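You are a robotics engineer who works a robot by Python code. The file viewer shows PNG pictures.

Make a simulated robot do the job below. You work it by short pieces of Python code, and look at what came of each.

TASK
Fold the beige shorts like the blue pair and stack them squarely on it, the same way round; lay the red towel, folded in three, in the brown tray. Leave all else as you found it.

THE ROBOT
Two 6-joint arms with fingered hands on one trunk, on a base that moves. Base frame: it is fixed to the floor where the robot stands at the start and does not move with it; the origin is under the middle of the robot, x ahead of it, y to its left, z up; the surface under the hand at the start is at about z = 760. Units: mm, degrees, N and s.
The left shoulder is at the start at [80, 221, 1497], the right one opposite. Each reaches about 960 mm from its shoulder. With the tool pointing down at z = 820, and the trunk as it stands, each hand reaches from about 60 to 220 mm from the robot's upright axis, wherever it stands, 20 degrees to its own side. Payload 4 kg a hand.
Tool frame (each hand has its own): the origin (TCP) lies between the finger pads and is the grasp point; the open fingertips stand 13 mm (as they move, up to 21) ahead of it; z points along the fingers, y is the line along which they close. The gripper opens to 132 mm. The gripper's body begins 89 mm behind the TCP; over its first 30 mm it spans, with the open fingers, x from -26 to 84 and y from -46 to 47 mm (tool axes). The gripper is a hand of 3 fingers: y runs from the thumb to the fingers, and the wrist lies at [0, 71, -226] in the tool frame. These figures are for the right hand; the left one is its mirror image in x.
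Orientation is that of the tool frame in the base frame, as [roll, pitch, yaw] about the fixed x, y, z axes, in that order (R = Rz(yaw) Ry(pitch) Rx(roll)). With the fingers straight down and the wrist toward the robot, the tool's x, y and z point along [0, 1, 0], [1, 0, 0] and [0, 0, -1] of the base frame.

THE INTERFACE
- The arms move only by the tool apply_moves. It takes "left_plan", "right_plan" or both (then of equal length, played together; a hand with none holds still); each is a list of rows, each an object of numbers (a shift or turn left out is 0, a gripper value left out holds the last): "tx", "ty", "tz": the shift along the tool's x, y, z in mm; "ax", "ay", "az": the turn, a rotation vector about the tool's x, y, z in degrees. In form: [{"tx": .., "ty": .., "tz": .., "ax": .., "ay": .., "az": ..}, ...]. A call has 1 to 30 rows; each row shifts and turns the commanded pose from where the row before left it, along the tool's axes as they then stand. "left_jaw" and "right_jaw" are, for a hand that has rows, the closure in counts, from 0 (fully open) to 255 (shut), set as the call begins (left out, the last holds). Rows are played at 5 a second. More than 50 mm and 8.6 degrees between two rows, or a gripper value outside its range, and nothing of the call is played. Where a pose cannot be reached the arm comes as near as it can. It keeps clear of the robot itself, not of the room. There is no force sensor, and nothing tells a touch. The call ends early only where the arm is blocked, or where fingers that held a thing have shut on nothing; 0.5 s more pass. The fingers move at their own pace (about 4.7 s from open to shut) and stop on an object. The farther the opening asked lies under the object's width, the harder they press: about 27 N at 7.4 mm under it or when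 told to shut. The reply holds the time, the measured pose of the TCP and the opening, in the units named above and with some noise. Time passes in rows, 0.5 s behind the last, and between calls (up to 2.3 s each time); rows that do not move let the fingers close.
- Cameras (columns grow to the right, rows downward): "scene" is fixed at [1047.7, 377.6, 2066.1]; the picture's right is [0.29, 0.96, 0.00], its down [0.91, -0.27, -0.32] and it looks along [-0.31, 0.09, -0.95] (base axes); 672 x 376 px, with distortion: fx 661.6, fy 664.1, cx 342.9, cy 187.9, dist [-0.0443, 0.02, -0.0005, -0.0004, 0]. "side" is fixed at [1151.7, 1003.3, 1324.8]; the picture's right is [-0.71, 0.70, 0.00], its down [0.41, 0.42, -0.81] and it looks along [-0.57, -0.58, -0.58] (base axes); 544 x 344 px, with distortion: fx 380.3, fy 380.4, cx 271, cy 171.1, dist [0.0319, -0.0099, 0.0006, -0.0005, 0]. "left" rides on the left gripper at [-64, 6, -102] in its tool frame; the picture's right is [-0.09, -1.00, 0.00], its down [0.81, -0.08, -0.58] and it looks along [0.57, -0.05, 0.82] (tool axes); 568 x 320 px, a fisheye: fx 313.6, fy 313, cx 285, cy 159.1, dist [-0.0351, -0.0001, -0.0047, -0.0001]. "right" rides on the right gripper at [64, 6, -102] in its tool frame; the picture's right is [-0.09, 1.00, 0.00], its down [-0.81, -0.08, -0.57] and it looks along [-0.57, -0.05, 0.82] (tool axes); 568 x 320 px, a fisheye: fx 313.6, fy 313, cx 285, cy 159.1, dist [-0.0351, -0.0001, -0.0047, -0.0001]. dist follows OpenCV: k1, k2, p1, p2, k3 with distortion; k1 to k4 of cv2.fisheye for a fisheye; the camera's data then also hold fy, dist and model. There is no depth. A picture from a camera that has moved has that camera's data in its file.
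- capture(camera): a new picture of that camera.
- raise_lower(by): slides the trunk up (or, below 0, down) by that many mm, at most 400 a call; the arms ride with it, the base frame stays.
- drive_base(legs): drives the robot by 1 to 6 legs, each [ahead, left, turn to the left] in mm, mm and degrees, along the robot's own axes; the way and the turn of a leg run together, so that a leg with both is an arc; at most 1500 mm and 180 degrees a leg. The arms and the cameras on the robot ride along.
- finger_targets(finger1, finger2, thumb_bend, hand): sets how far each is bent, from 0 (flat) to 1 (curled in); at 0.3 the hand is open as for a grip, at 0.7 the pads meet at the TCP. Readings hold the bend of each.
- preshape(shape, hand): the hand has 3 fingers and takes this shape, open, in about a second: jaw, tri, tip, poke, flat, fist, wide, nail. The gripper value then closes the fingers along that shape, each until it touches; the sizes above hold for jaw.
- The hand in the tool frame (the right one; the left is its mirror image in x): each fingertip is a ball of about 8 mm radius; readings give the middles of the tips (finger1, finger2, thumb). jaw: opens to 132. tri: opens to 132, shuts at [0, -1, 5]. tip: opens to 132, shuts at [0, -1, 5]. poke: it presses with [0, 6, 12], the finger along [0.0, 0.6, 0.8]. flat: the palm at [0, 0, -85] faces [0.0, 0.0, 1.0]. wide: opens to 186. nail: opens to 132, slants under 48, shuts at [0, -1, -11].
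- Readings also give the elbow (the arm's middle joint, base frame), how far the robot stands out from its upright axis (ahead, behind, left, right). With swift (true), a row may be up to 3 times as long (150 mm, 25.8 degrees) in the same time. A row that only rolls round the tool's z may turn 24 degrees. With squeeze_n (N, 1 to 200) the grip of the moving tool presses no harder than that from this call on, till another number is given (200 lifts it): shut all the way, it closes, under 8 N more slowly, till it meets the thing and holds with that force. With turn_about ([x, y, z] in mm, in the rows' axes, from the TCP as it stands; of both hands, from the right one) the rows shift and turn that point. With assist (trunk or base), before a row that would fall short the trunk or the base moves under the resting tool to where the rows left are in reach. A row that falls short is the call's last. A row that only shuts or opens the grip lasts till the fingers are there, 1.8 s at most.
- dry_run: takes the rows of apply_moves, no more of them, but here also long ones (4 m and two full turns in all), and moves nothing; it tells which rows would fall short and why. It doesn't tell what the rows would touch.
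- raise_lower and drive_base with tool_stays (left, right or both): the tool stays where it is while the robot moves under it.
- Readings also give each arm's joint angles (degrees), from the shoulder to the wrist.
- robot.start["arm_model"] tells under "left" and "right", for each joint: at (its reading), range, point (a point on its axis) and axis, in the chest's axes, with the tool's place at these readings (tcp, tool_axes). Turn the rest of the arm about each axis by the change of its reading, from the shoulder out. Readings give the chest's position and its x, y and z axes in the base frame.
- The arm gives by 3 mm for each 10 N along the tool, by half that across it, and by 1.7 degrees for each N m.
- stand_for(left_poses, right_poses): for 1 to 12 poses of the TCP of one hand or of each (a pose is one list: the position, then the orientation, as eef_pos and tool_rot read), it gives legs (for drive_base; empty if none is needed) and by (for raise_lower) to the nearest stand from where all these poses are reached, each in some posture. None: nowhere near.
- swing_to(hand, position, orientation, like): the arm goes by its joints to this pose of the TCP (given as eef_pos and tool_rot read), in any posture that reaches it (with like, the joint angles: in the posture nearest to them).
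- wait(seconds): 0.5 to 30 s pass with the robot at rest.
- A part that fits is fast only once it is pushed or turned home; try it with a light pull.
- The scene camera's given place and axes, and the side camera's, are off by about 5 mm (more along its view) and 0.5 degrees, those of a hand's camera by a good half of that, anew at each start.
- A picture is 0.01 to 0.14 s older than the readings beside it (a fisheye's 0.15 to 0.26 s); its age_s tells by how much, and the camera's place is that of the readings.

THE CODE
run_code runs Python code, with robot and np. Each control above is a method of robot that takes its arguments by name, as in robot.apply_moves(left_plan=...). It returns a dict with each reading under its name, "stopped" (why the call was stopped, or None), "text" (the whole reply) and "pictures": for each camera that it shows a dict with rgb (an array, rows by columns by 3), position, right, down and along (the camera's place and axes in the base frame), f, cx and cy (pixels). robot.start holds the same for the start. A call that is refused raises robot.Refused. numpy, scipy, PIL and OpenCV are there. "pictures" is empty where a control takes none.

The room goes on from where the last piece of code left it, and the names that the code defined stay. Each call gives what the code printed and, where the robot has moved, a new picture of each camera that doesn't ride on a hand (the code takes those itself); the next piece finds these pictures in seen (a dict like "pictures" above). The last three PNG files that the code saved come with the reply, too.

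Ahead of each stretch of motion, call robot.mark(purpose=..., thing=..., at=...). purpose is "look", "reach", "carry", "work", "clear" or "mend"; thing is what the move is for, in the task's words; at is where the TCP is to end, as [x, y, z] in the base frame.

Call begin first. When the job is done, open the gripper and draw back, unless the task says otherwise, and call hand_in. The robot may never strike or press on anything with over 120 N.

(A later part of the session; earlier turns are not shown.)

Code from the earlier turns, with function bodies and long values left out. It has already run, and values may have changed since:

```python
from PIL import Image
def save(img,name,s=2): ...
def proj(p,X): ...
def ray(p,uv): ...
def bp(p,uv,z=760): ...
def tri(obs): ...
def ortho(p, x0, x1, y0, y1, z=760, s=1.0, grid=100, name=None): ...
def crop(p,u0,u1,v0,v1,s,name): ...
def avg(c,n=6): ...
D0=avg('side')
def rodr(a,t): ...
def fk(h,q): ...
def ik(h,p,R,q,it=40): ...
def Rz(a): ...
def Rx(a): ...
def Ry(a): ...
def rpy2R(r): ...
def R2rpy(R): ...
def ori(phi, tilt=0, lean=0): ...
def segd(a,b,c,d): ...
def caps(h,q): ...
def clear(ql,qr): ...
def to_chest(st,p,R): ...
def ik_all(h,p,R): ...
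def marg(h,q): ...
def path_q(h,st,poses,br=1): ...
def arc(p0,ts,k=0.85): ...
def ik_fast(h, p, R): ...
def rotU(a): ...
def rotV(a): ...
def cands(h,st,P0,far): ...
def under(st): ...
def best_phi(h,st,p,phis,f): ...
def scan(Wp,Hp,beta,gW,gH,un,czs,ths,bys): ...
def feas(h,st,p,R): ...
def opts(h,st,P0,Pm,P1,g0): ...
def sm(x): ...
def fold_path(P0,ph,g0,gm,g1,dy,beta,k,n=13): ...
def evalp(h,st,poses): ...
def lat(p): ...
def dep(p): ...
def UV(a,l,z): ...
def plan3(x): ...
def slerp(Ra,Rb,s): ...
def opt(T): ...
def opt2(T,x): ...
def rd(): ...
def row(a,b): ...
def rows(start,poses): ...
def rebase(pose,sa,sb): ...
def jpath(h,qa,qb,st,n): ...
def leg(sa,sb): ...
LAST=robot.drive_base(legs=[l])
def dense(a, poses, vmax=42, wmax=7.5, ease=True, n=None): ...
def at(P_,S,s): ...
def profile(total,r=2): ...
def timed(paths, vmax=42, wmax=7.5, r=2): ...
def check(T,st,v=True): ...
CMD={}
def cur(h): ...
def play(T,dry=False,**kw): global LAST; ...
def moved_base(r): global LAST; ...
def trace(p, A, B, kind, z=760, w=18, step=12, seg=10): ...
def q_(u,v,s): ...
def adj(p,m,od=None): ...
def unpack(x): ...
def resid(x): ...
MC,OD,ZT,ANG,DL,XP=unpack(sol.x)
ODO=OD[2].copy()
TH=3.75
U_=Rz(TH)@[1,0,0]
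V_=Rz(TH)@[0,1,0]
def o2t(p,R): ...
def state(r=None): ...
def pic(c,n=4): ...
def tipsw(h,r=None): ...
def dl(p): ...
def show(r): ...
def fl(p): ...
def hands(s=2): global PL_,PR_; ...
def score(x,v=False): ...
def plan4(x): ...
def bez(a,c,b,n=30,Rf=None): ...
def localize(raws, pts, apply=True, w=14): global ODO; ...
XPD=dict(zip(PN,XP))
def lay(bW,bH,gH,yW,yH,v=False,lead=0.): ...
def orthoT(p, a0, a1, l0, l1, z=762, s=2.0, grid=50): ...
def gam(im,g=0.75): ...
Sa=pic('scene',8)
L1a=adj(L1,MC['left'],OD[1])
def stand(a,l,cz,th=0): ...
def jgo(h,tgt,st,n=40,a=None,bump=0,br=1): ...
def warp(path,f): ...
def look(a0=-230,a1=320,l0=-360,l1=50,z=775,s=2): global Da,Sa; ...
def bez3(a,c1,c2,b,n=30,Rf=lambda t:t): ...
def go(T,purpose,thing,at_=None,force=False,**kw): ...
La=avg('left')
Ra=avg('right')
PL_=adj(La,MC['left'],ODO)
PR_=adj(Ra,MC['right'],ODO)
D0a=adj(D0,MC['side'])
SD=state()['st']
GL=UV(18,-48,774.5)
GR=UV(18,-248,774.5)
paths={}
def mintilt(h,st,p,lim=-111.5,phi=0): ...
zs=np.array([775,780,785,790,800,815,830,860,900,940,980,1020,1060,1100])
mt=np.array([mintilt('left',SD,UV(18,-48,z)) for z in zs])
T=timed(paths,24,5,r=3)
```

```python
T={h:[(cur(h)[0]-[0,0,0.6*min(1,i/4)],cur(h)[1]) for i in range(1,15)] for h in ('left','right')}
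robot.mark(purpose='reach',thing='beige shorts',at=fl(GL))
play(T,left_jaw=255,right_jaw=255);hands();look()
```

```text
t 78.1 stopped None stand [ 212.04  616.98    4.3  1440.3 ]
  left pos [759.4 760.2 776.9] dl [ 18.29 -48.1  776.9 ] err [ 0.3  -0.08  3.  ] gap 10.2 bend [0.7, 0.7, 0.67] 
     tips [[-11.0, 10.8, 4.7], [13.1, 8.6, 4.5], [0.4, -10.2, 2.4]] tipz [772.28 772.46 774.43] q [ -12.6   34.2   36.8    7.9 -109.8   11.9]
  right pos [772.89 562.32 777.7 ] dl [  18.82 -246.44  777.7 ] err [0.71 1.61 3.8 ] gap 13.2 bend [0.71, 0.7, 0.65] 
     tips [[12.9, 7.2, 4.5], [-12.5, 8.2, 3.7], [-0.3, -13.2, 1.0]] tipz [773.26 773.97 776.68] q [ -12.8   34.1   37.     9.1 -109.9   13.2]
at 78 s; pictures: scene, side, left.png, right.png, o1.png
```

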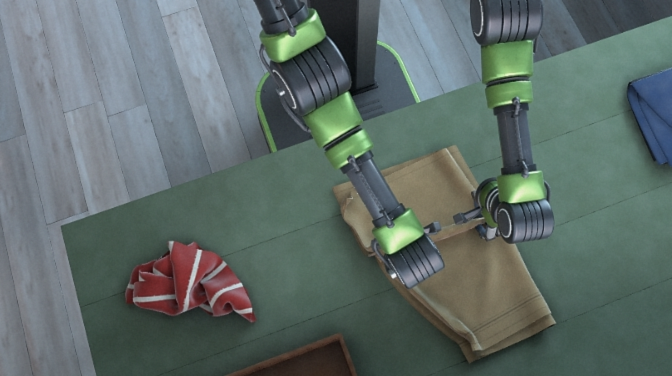

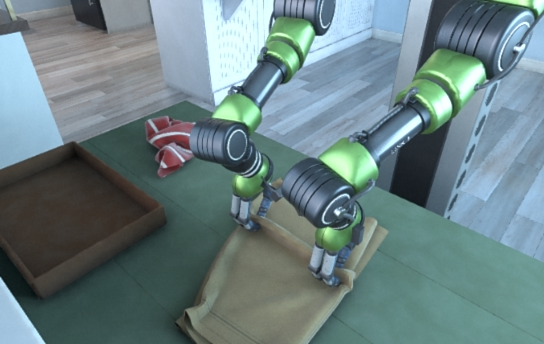

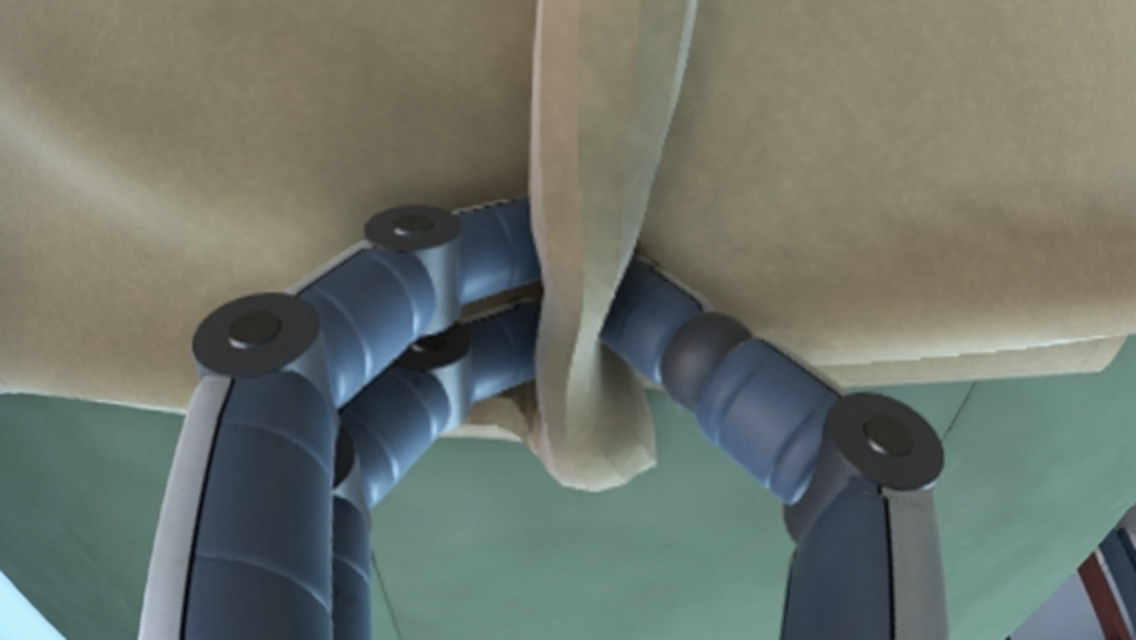

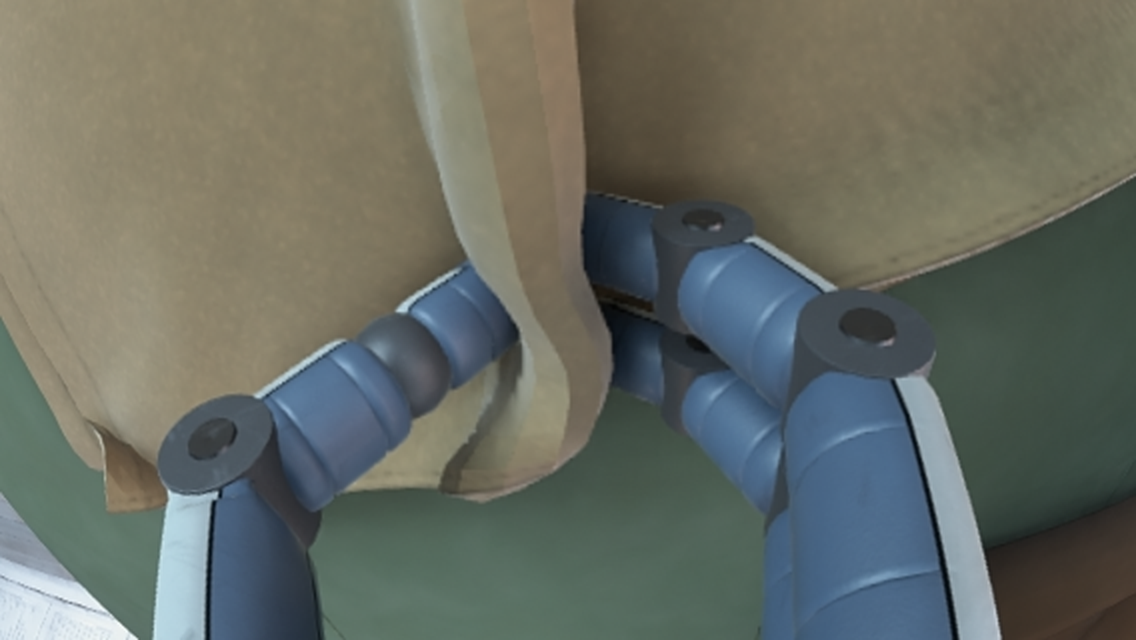

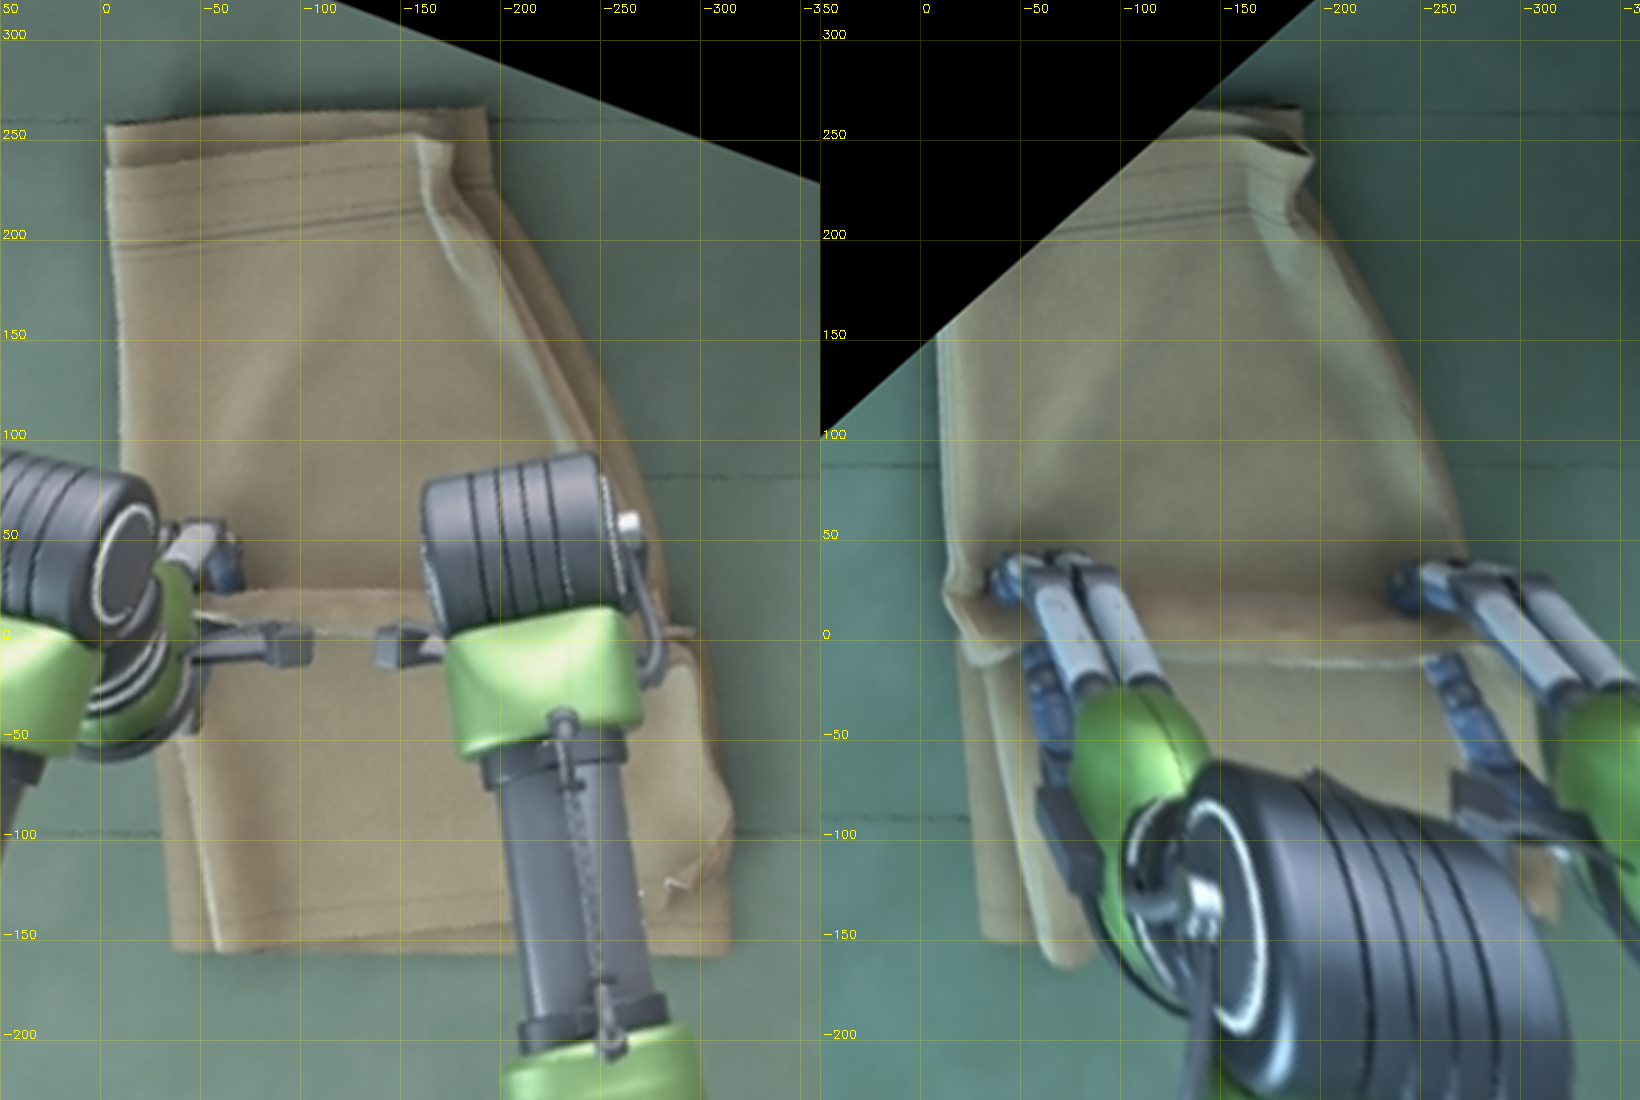

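```python
paths={}
for h in ('left','right'):
    a=cur(h);o=[]
    for t in np.linspace(0,1,61):
        z=a[0][2]+(1066-a[0][2])*t;g=sm((t-0.25)/0.75)
        p=a[0]+140*g*U_+65*g*V_;p[2]=z
        tl=np.interp(z,[774,783,792,802,830,880,940,1066],[0,1,9.5,14,22,32,39,46])
        o.append((p,ori(TH,tl)))
    o[0]=a;paths[h]=o
T=timed(paths,22,4.5,r=3);Q=check(T,SD);print(Q['left'][:,4])
if go(T,'carry','beige shorts',at_=UV(-135,605,820)):
    hands();Sa=pic('scene');Da=pic('side');crop(Da,220,544,60,344,3.5,'c.png')
```

```text
left 22 rows; Lmax 707 margin -1.8 max dq [1.04 4.25 8.24 1.07 2.13 1.1 ] zmin 779.2 end [  -6.19   25.73   96.86   -0.58 -116.81    5.35]
right 22 rows; Lmax 706 margin 0.5 max dq [0.72 4.18 8.1  1.07 1.98 0.69] zmin 779.2 end [ -20.47   29.79   90.15   -2.33 -114.53   19.96]
clear [5, 5, 5, 5, 5, 5, 5, 5, 5, 5, 5, 4, 4, 4, 4, 4, 4, 4, 4, 4, 4, 4]
[-108.76 -110.89 -111.38 -111.09 -110.84 -110.71 -110.32 -110.17 -109.52 -109.81 -110.1  -110.23 -110.35 -111.12 -111.81 -112.45 -113.07 -113.77 -114.67 -115.58 -116.36 -116.81]
NOT PLAYED left hand would fall short: row 20, 22 (row 20: joint 5 at its end (1 is at the shoulder); short by 9.0 mm and 0.0 degrees; the last pose is in reach with the trunk moved by 50.0 mm; with assist the robot looks for a place from which the rows are in reach)
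left fingertips at the last pose, as now bent (base frame): [[909.0, 812.0, 1071.0], [906.0, 836.0, 1070.0], [892.0, 824.0, 1058.0]]
right fingertips at the last pose, as now bent (base frame): [[915.0, 638.0, 1069.0], [917.0, 614.0, 1070.0], [900.0, 625.0, 1057.0]]
at 78 s; pictures: scene, side
```

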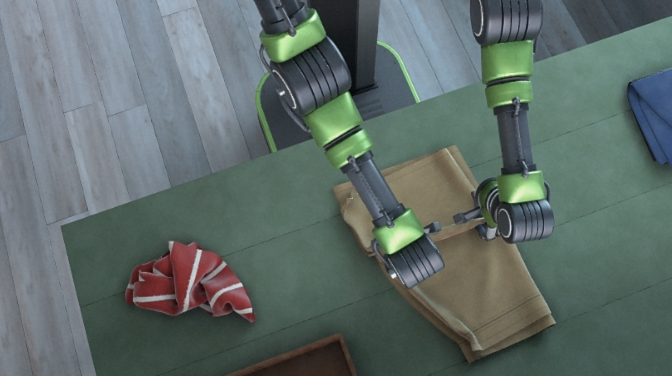

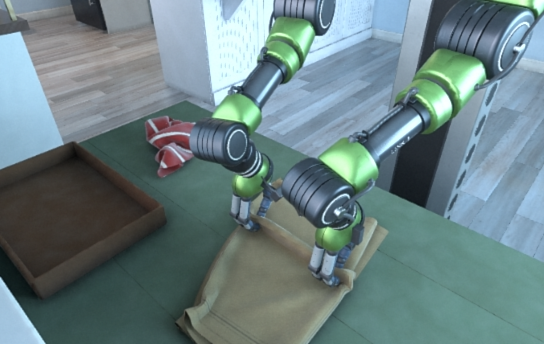

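```python
for h in ('left','right'):
    a=cur(h);o=[]
    for t in np.linspace(0,1,61):
        z=a[0][2]+(1066-a[0][2])*t;g=sm((t-0.25)/0.75)
        p=a[0]+140*g*U_+65*g*V_;p[2]=z
        tl=np.interp(z,[774,783,792,802,830,880,940,1066],[0,1,9.5,14,22,32,40,52])
        o.append((p,ori(TH,tl)))
    o[0]=a;paths[h]=o
T=timed(paths,22,4.5,r=3);Q=check(T,SD)
if go(T,'carry','beige shorts',at_=UV(-135,605,820)):
    hands();Sa=pic('scene');Da=pic('side');crop(Da,220,544,60,344,3.5,'c.png')
```

```text
left 22 rows; Lmax 707 margin 3.6 max dq [1.   4.25 8.24 1.07 2.13 1.09] zmin 779.2 end [  -6.43   21.99  100.46   -1.23 -110.71    5.33]
right 22 rows; Lmax 706 margin 3.5 max dq [0.72 4.18 8.1  1.07 1.98 0.69] zmin 779.2 end [ -21.31   26.21   93.77   -4.67 -108.97   19.92]
clear [5, 5, 5, 5, 5, 5, 5, 5, 5, 5, 5, 4, 4, 4, 4, 4, 4, 4, 4, 4, 4, 4]
t 83.0 stopped None stand [ 212.04  616.98    4.3  1440.2 ]
  left pos [ 893.88  835.29 1066.9 ] dl [ 157.4    18.04 1066.9 ] err [-0.67  1.    0.9 ] gap 10.0 bend [0.69, 0.7, 0.67] 
     tips [[-11.8, 11.6, 3.9], [12.2, 8.2, 2.7], [0.4, -10.2, 2.4]] tipz [1073.68 1071.69 1057.38] q [  -6.4   21.3  102.4   -1.3 -111.5    5.3]
  right pos [ 906.51  636.   1066.6 ] dl [ 156.96 -181.66 1066.6 ] err [-1.12  1.27  0.6 ] gap 11.8 bend [0.7, 0.69, 0.65] 
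     tips [[11.0, 8.1, 4.9], [-11.8, 8.7, 3.9], [-0.4, -12.9, 0.0]] tipz [1069.91 1071.08 1056.45] q [ -21.8   25.6   95.6   -5.  -110.    20. ]
at 85 s; pictures: scene, side, left.png, right.png, c.png
```

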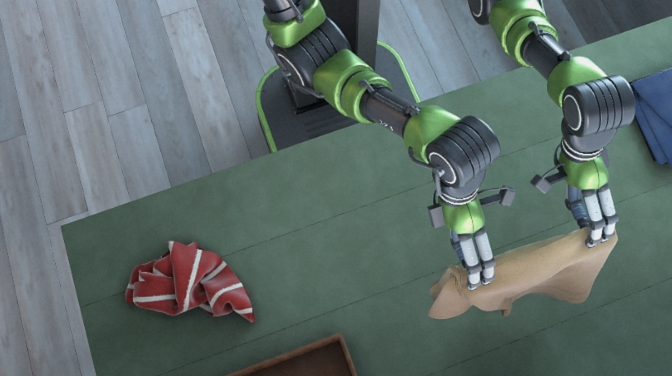

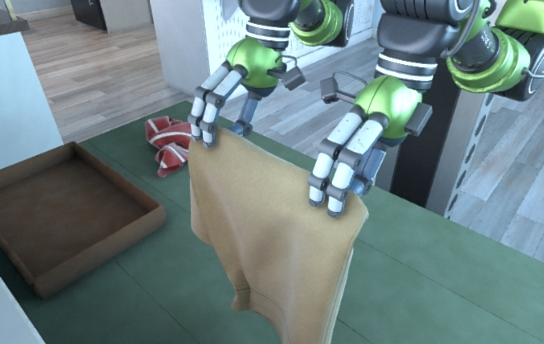

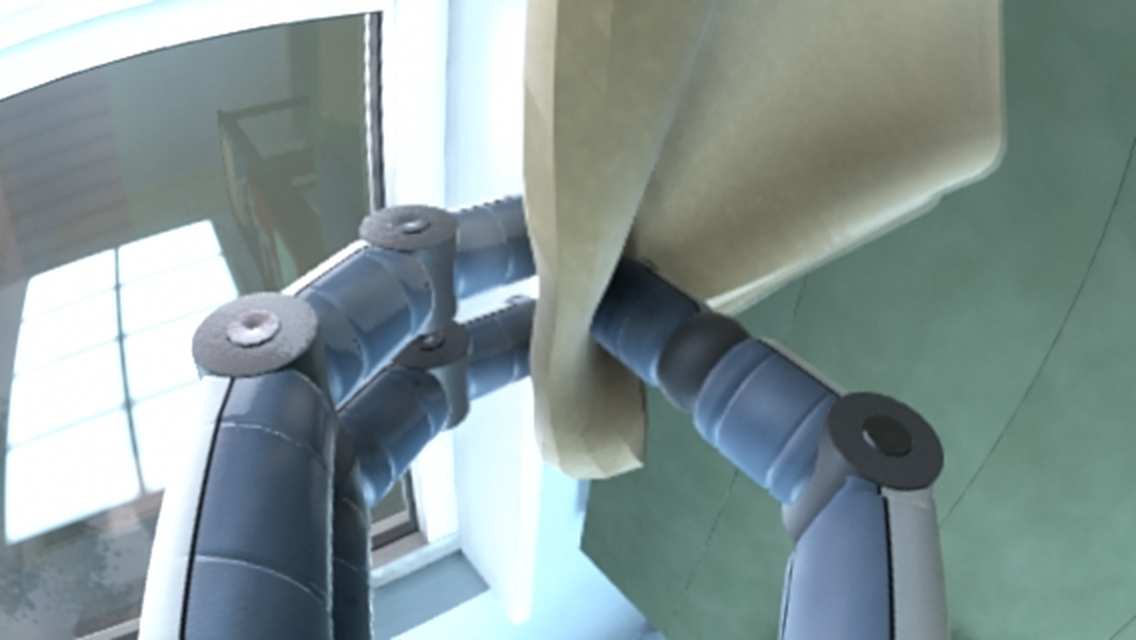

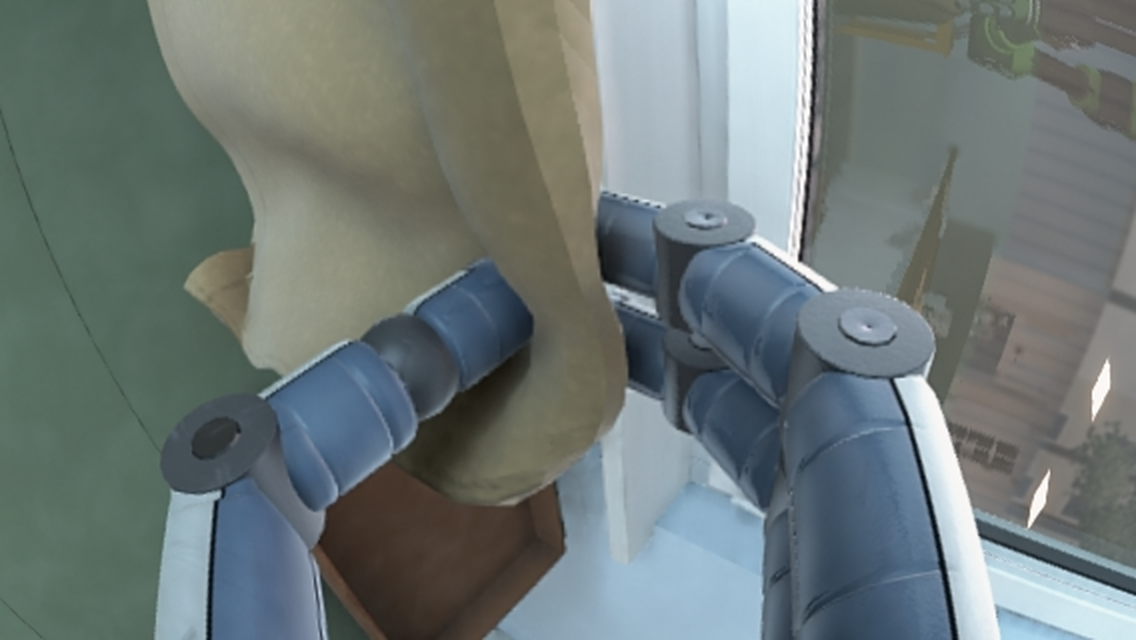

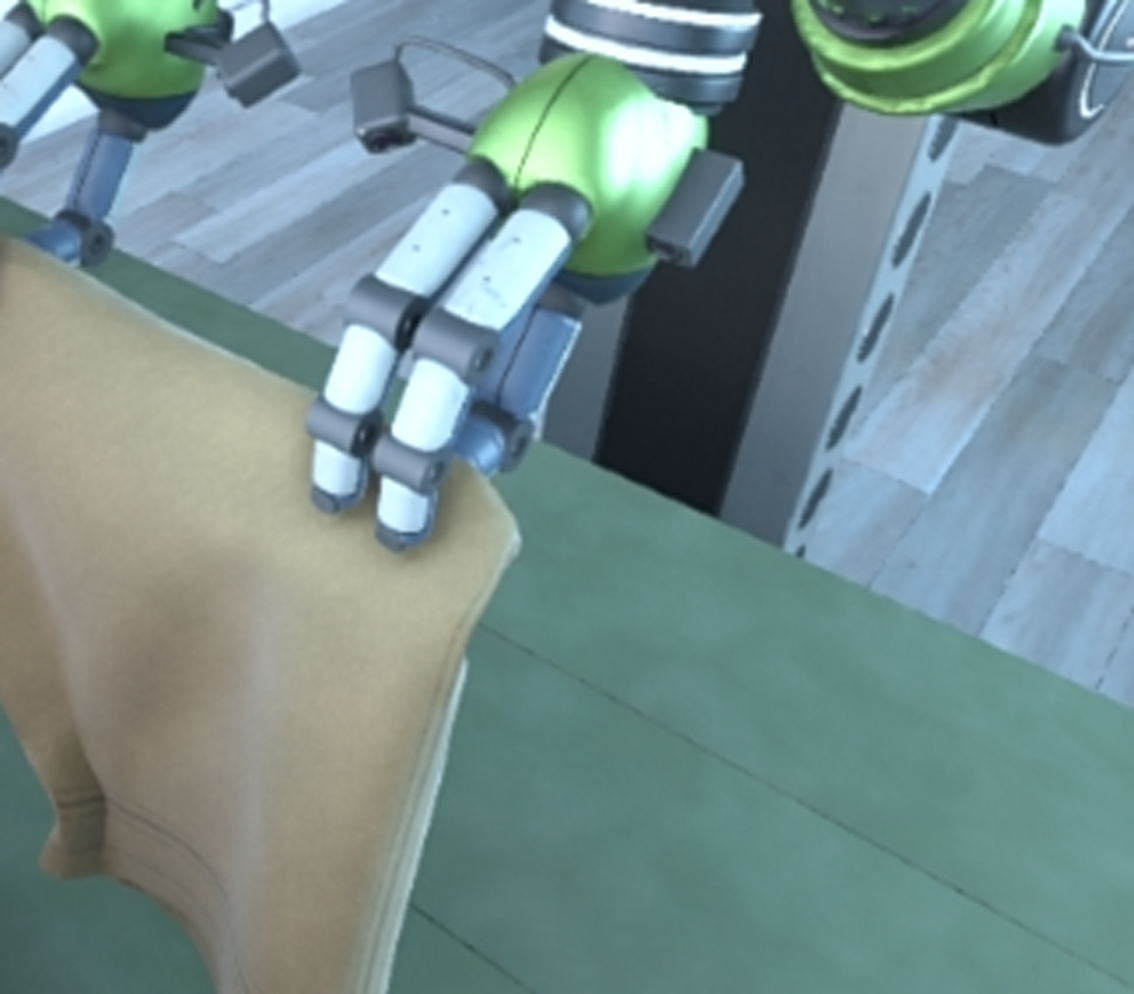

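```python
crop(Sa,410,640,210,340,6,'c.png')
print(tri([(Sa,np.array([504.,316.])),(Da,q_(42,865,3.5)+[220,60])]))
X,e=tri([(Sa,np.array([429.,314.])),(PR_,q_(185,288,2))]);print(dl(X),e)
Image.fromarray(np.hstack([orthoT(Sa,0,320,-300,120,820,2),orthoT(Da,0,320,-300,120,820,2)])).save('o1.png')
```

```text
(array([957.34, 713.15, 834.86]), [0.4, 0.4])
[ 148.66 -241.22  827.48] [12.2, 12.2]
at 85 s; pictures: c.png, o1.png
```

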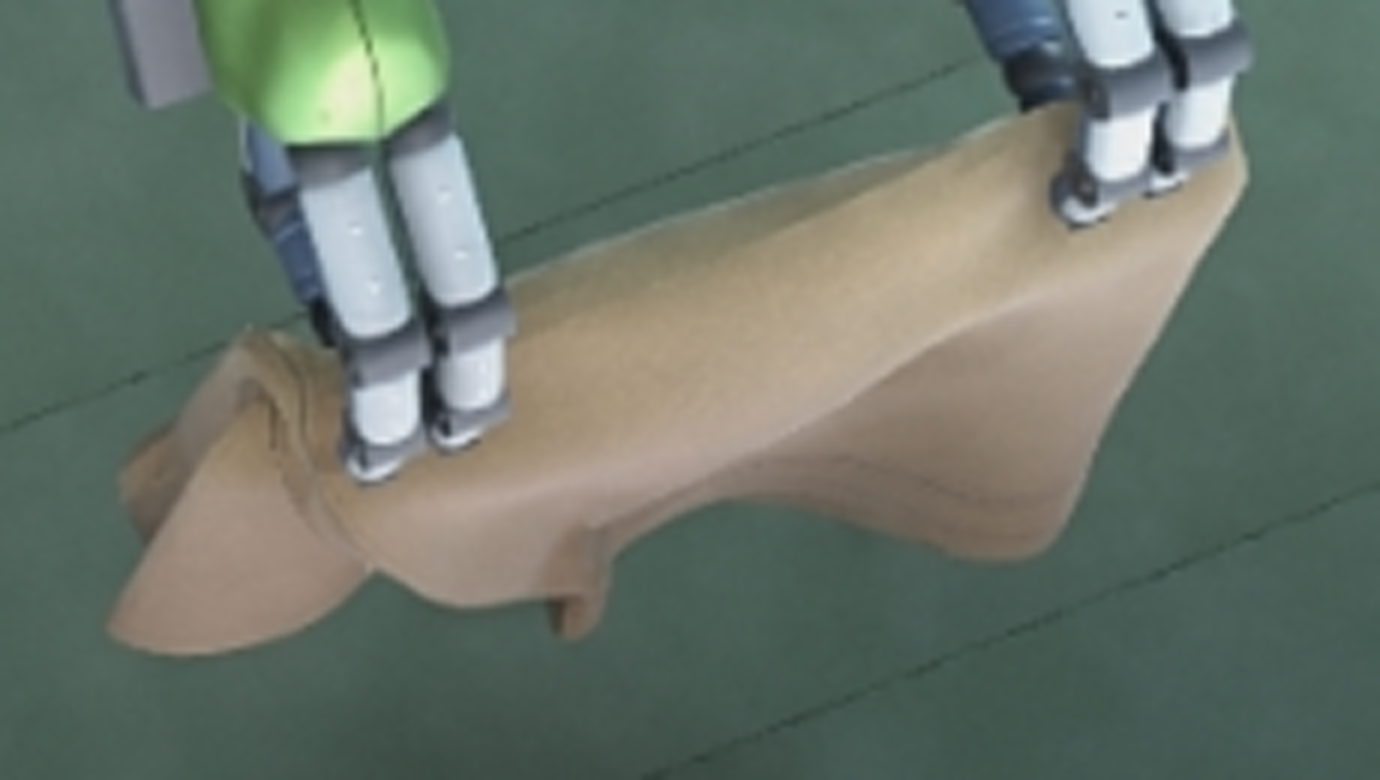

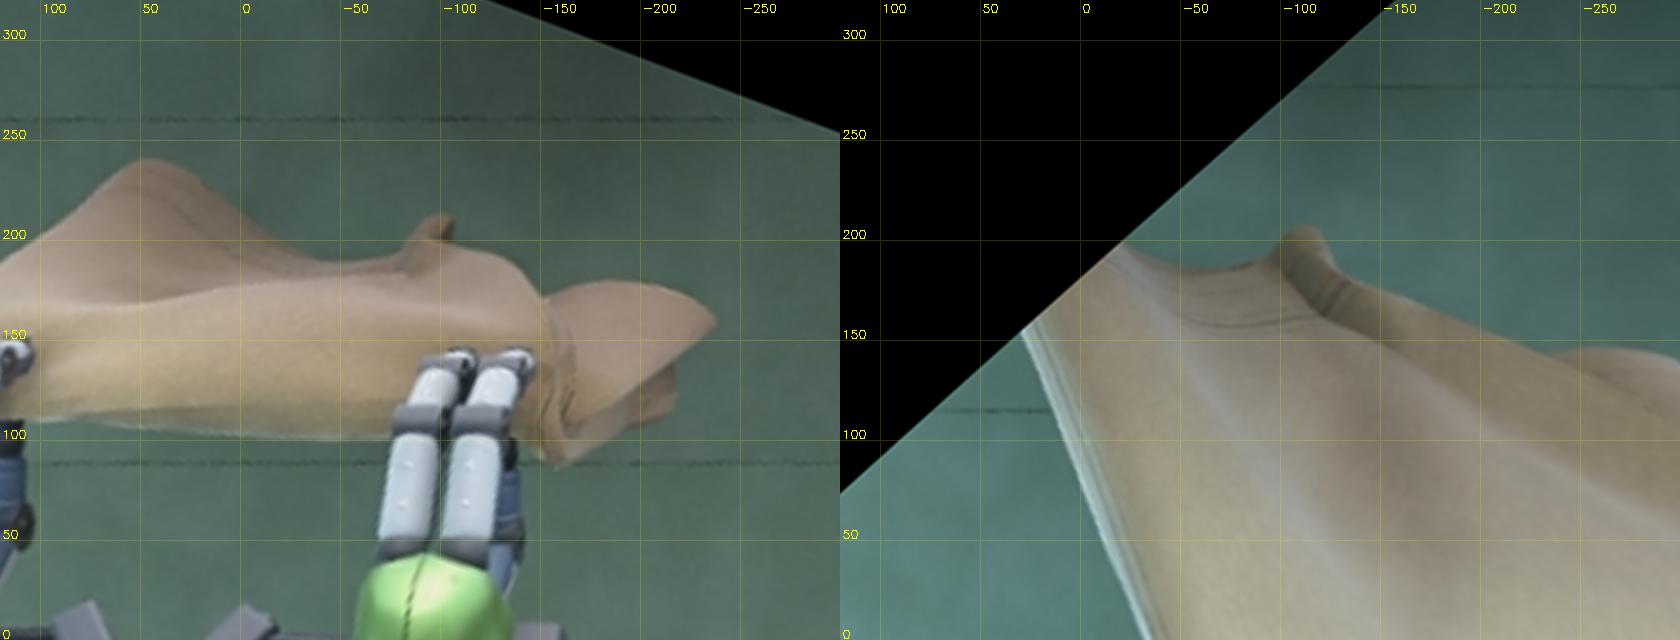

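```python
SE=stand(-602,438,1440)
robot.mark(purpose='carry',thing='beige shorts',at=fl(UV(-135,605,820)))
l=leg(state()['st'],SE);print(l)
moved_base(robot.drive_base(legs=[l]))
La=avg('left');Ra=avg('right')
save(La['rgb'],'left.png',2);save(Ra['rgb'],'right.png',2)
```

```text
[-61.9, 593.5, -0.55]
t 88.4 stopped None stand [ 111.66 1214.97    4.5  1440.2 ]
  left pos [ 791.01 1433.03 1066.2 ] dl [  93.84  621.22 1066.2 ] err [-0.67  1.    0.9 ] gap 10.0 bend [0.69, 0.7, 0.67] 
     tips [[-11.8, 11.6, 3.9], [12.2, 8.2, 2.7], [0.4, -10.2, 2.4]] tipz [1073.   1070.97 1056.68] q [  -6.6   21.3  102.4   -1.4 -111.5    5.5]
  right pos [ 803.22 1234.43 1067.2 ] dl [  93.03  422.25 1067.2 ] err [-1.12  1.27  0.6 ] gap 11.5 bend [0.7, 0.69, 0.65] 
     tips [[11.0, 8.1, 4.9], [-11.8, 8.7, 3.9], [-0.4, -12.9, 0.0]] tipz [1070.57 1071.65 1057.03] q [ -21.6   25.5   95.7   -4.7 -109.9   20.1]
at 90 s; pictures: scene, side, left.png, right.png
```

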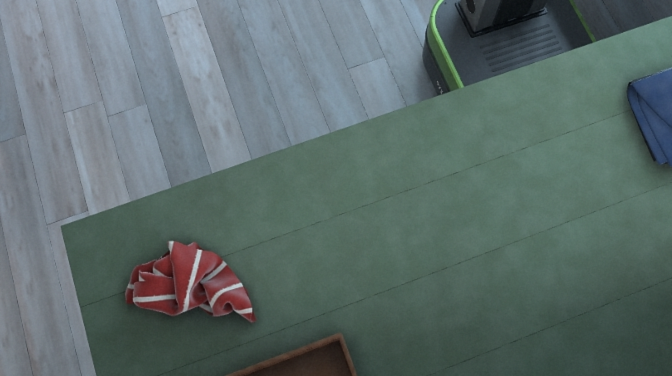

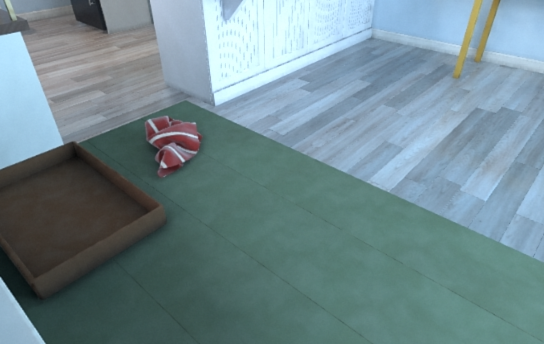

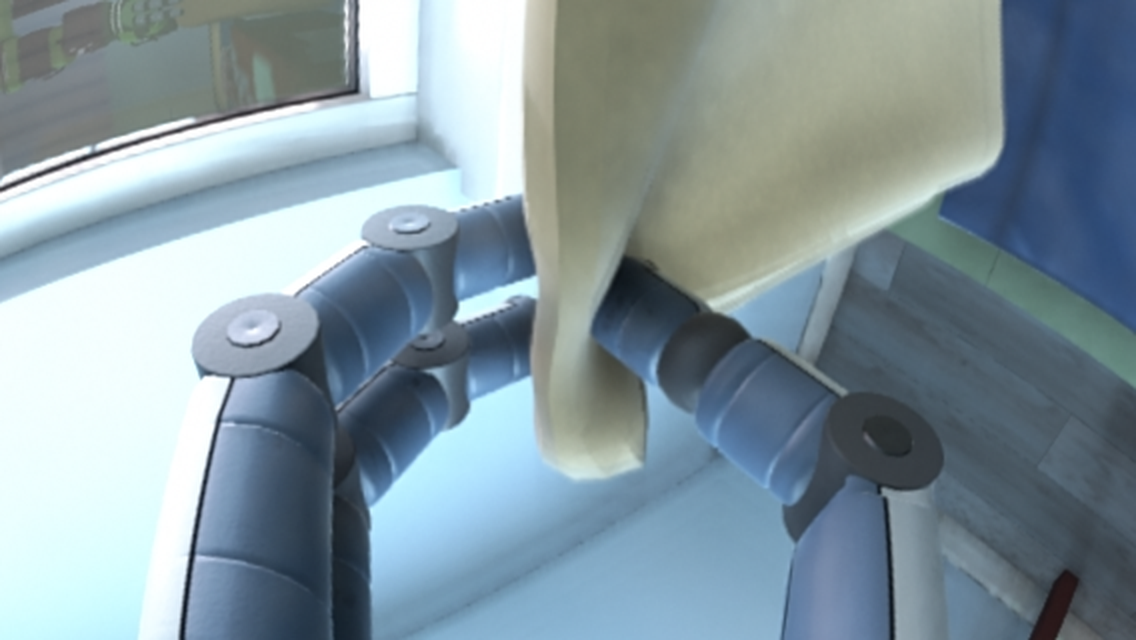

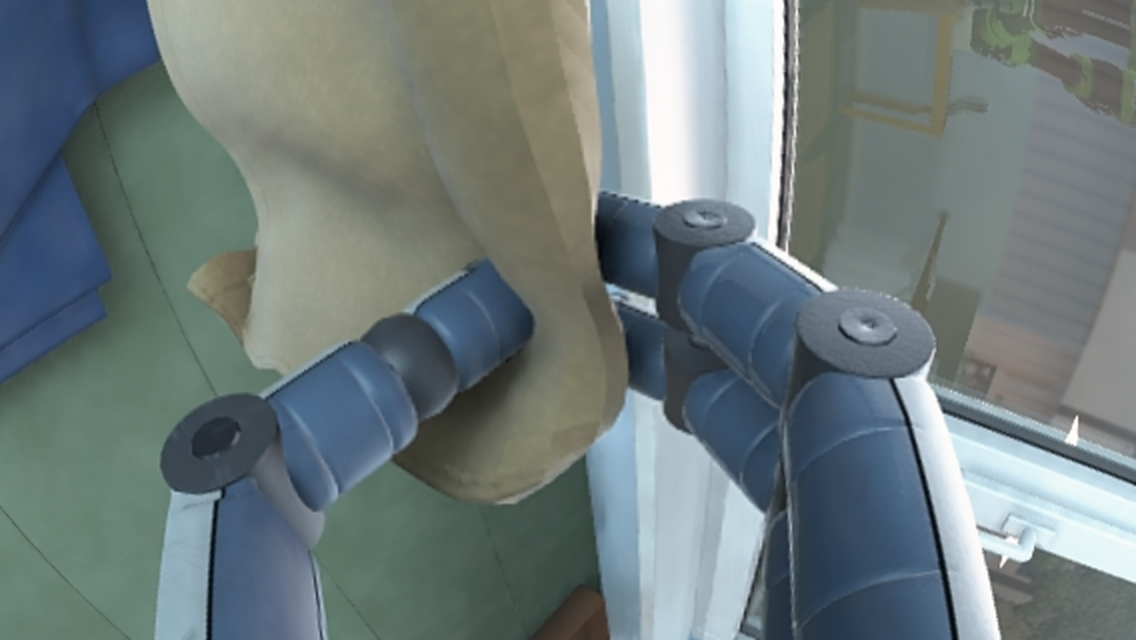

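```python
hem2=np.array([764.47,1173.63,785.43])
localize([('left',La),('right',Ra)],[(1,q_(107,316,2),XPD['B1']),(1,q_(111,279,2),hem2)])
show(LAST)
PL_=adj(La,MC['left'],ODO);PR_=adj(Ra,MC['right'],ODO);PLE,PRE=PL_,PR_
for nm,ob in (('waistL',[(PL_,q_(938,216,2)),(L1a,q_(521,510,2.5))]),):
    X,e=tri(ob);print(nm,dl(X),e)
print(dl(bp(PL_,q_(938,216,2),797)),dl(bp(PL_,q_(1135,315,2),797)),'table edge',dl(bp(PL_,q_(1000,290,2),762)))
Image.fromarray(np.hstack([orthoT(PL_,-200,200,520,720,795,2),orthoT(PR_,-200,200,300,560,790,2),orthoT(L1a,-200,200,300,720,795,2)])).save('o1.png')
```

```text
odo [-5.83 -6.61  1.1 ] -> [-2.24  0.07  0.24] n [(1, 1, 10), (1, 2, 24), (1, 3, 17)] rms 0.22293517825414302 pt res [-0.32  0.13  0.07 -0.07]
t 88.4 stopped None stand [ 120.86 1220.9     3.64 1440.2 ]
  left pos [ 803.37 1428.81 1066.2 ] dl [ 105.9   616.21 1066.2 ] err [-0.65  1.01  0.9 ] gap 10.0 bend [0.69, 0.7, 0.67] 
     tips [[-11.8, 11.6, 3.9], [12.2, 8.2, 2.7], [0.4, -10.2, 2.4]] tipz [1073.   1070.97 1056.68] q [  -6.6   21.3  102.4   -1.4 -111.5    5.5]
  right pos [ 812.62 1230.05 1067.2 ] dl [ 102.13  417.26 1067.2 ] err [-1.1   1.29  0.6 ] gap 11.5 bend [0.7, 0.69, 0.65] 
     tips [[11.0, 8.1, 4.9], [-11.8, 8.7, 3.9], [-0.4, -12.9, 0.0]] tipz [1070.57 1071.65 1057.03] q [ -21.6   25.5   95.7   -4.7 -109.9   20.1]
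waistL [121.62 655.98 784.78] [1.4, 1.4]
[117.1  652.79 797.  ] [-12.21 642.11 797.  ] table edge [ 70.45 685.41 762.  ]
at 90 s; pictures: o1.png
```

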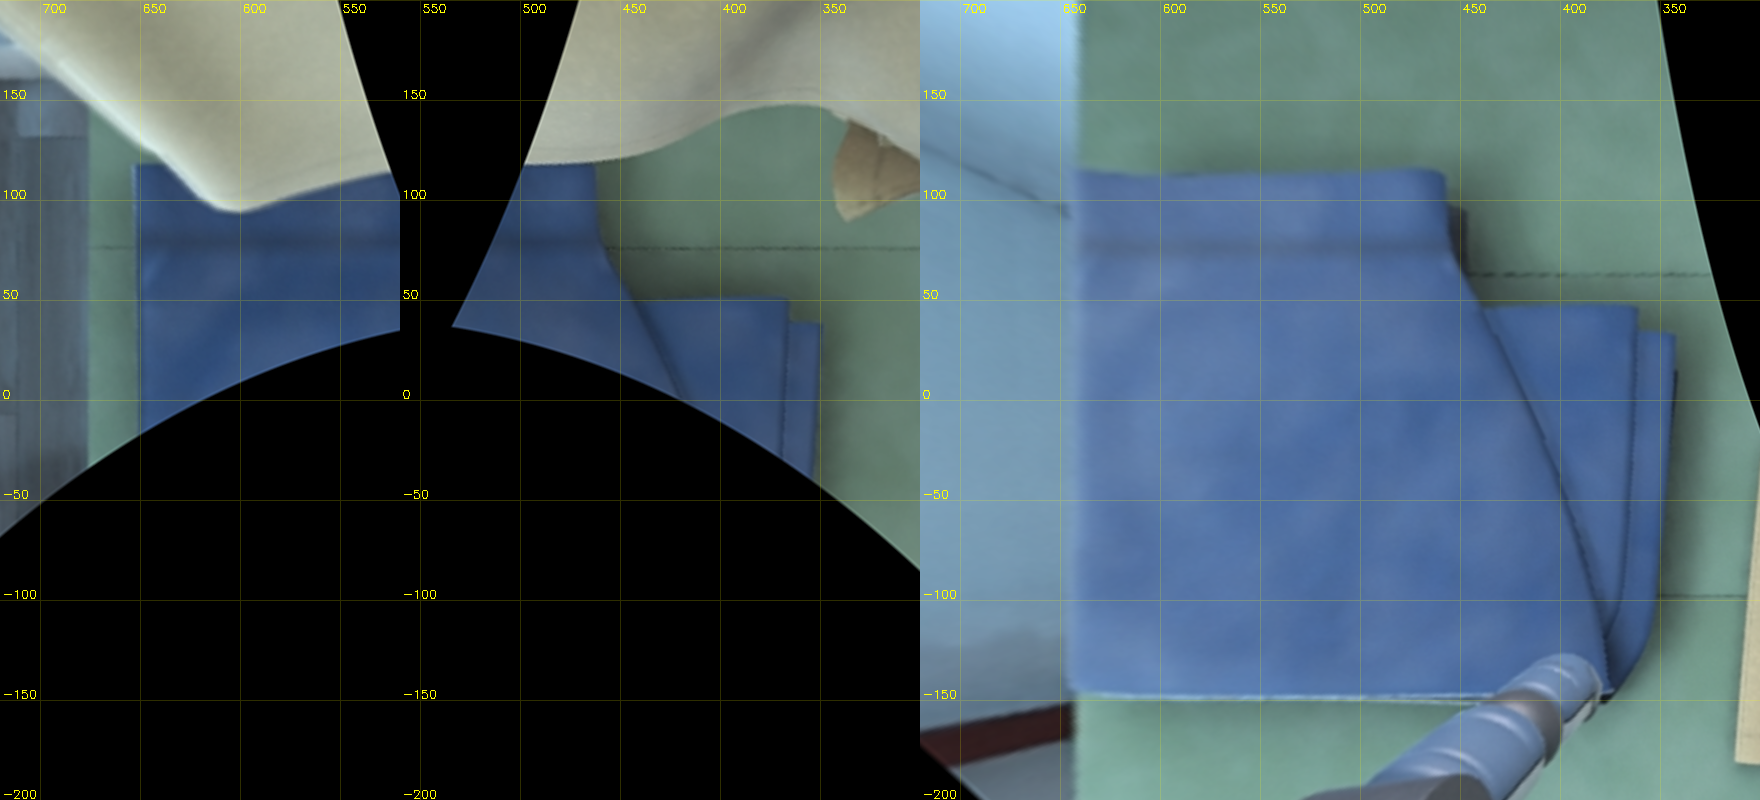

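```python
from scipy.interpolate import PchipInterpolator as PC
SE=state()['st'];CMD.clear()
way=np.array([[104,1066.5],[114,1045],[112,1024],[72,966],[-10,898],[-85,842],[-118,822],[-128,817]])
ss=np.r_[0,np.cumsum(np.linalg.norm(np.diff(way,axis=0),axis=1))];fw=PC(ss,way)
paths={}
for h,l in (('left',615),('right',416)):
    a=cur(h);o=[]
    for s_ in np.linspace(0,ss[-1],80):
        x,z=fw(s_);g=min(1,s_/50)
        p=UV(x,l,z)+(a[0]-UV(way[0,0],l,way[0,1]))*(1-g)
        o.append((p,slerp(a[1],ori(TH,52+6*s_/ss[-1]),g)))
    paths[h]=o
T=timed(paths,17,4.5,r=2);Q=check(T,SE)
if go(T,'carry','beige shorts'):
    hands();Sa=pic('scene');crop(Sa,572,672,40,200,6,'c.png')
```

```text
left 24 rows; Lmax 537 margin 5.1 max dq [0.79 2.33 1.8  0.38 2.67 1.03] zmin 817.0 end [-14.56 -21.45 103.94  -4.83 -65.31  16.03]
right 24 rows; Lmax 565 margin 6.5 max dq [1.66 2.16 1.92 0.68 2.78 2.09] zmin 817.0 end [-39.04 -12.84  97.27 -11.77 -70.82  41.48]
clear [3, 3, 3, 3, 3, 3, 3, 3, 3, 4, 4, 4, 4, 4, 4, 4, 4, 4, 4, 4, 4, 4, 4, 4]
t 95.1 stopped None stand [ 121.75 1221.8     3.24 1440.2 ]
  left pos [ 570.55 1410.32  817.4 ] dl [-127.63  612.98  817.4 ] err [ 0.5  -1.99  0.4 ] gap 10.0 bend [0.69, 0.7, 0.67] 
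     tips [[-11.8, 11.6, 3.9], [12.2, 8.2, 2.7], [-0.3, -10.4, 1.4]] tipz [825.12 822.92 807.85] q [-14.6 -21.6 104.5  -5.  -65.8  16.1]
  right pos [ 583.3  1212.07  817.8 ] dl [-127.88  414.32  817.8 ] err [ 0.23 -1.67  0.8 ] gap 11.5 bend [0.7, 0.69, 0.65] 
     tips [[11.0, 8.1, 4.9], [-11.8, 8.7, 3.9], [0.5, -10.8, -0.6]] tipz [822.07 823.11 808.96] q [-39.4 -12.8  97.6 -12.  -71.   41.7]
at 95 s; pictures: scene, side, left.png, right.png, c.png
```

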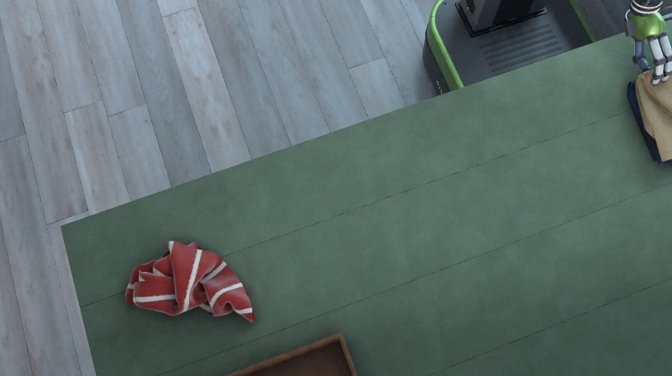

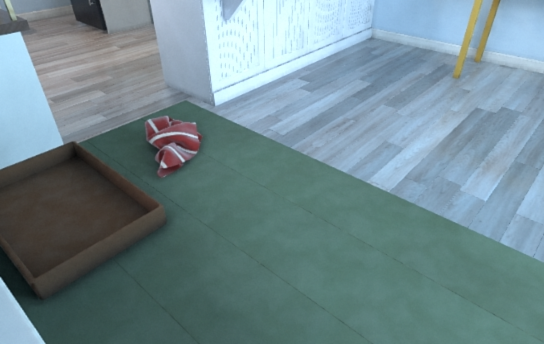

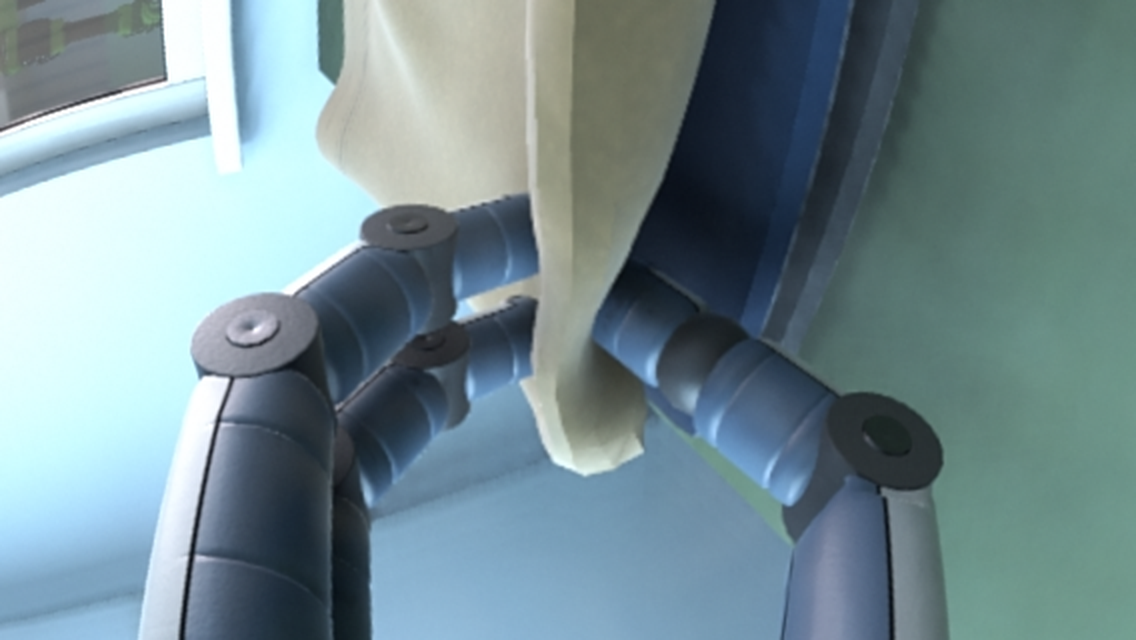

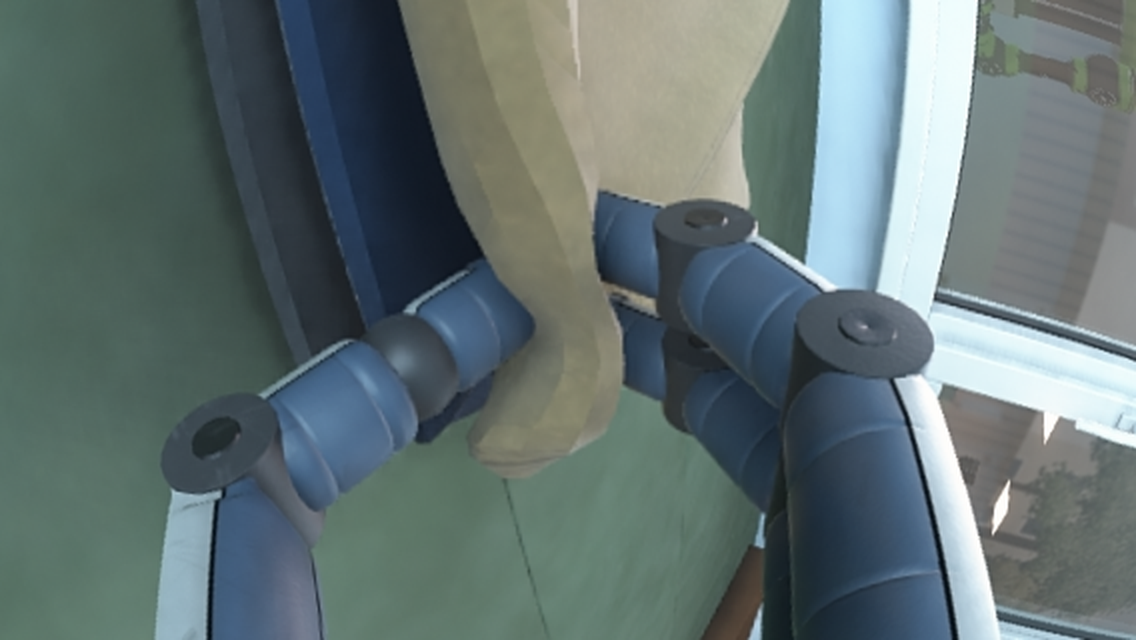

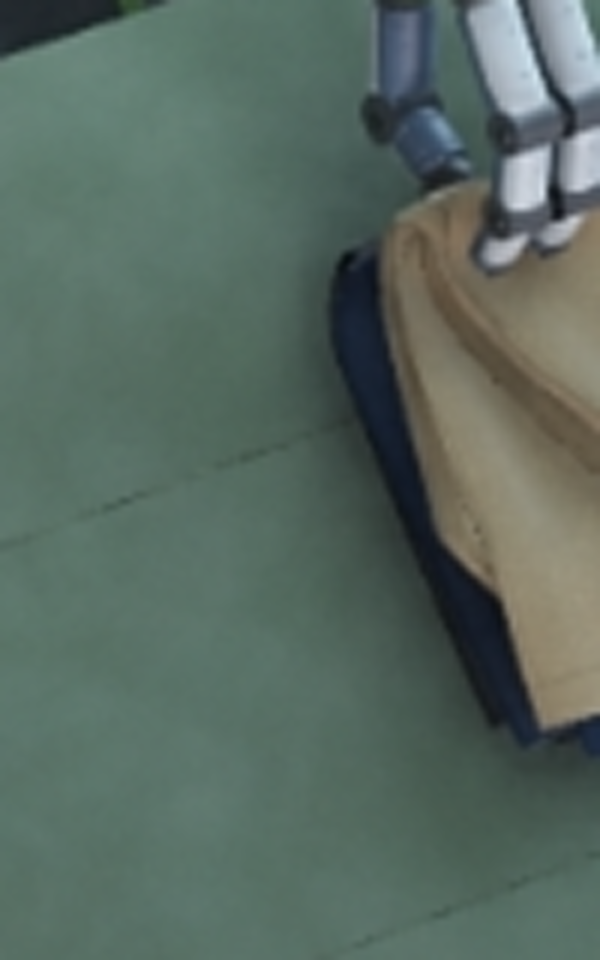

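```python
SE=state()['st'];T={}
for h,l in (('left',410),('right',195)):
    a=cur(h);y=a[1][:,1];o=[]
    for i in range(1,7): o.append((a[0]+y*16*i/6-[0,0,2*i/6],a[1]))
    b=o[-1]
    for x,u in ((4,0),(12,0),(24,0),(38,2),(50,10),(58,28)): o.append((b[0]-x*U_+[0,0,u],a[1]))
    b=o[-1];e=(UV(-90,l,1015),ori(TH,60))
    T[h]=(o,bez3(b,b[0]+[0,0,70]-10*U_,e[0]+(b[0]-e[0])*[.4,.4,.1],e))
T2=timed({h:T[h][1] for h in T},40,6,r=1)
T={h:T[h][0]+T2[h] for h in T};check(T,SE)
if go(T,'clear','beige shorts',left_jaw=160,right_jaw=160):
    hands(2.5);Sa=pic('scene');crop(Sa,572,672,40,200,6,'c.png')
```

```text
left 21 rows; Lmax 500 margin 12.5 max dq [4.83 5.26 4.58 1.38 6.01 4.04] zmin 818.9 end [ -45.47    1.06  115.88  -14.41 -102.46   41.06]
right 21 rows; Lmax 530 margin 14.0 max dq [8.51 2.83 6.39 2.7  3.67 8.27] zmin 818.9 end [  7.79 -15.13 131.79   2.77 -97.04  -7.48]
clear [4, 4, 4, 4, 4, 4, 4, 4, 4, 4, 4, 4, 5, 6, 8, 9, 12, 14, 16, 18, 19]
t 100.6 stopped None stand [ 121.75 1221.8     3.24 1440.2 ]
  left pos [ 621.22 1206.63 1015.  ] dl [ -90.39  406.41 1015.  ] err [-0.16 -3.6   0.  ] gap 49.5 bend [0.55, 0.55, 0.55] 
     tips [[-11.7, 33.3, 5.0], [12.4, 32.5, 6.1], [-0.2, -33.3, 4.1]] tipz [1041.38 1040.13  984.09] q [ -45.9    1.3  116.   -14.8 -102.6   41.3]
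  right pos [ 635.53  993.49 1014.9 ] dl [ -90.05  192.79 1014.9 ] err [ 0.09 -2.2  -0.1 ] gap 49.5 bend [0.55, 0.55, 0.55] 
     tips [[11.5, 33.0, 4.8], [-12.9, 32.6, 4.2], [-0.6, -34.3, 3.8]] tipz [1041.12 1040.99  983.29] q [  8.1 -15.1 132.1   3.1 -97.1  -7.6]
at 101 s; pictures: scene, side, left.png, right.png, c.png
```

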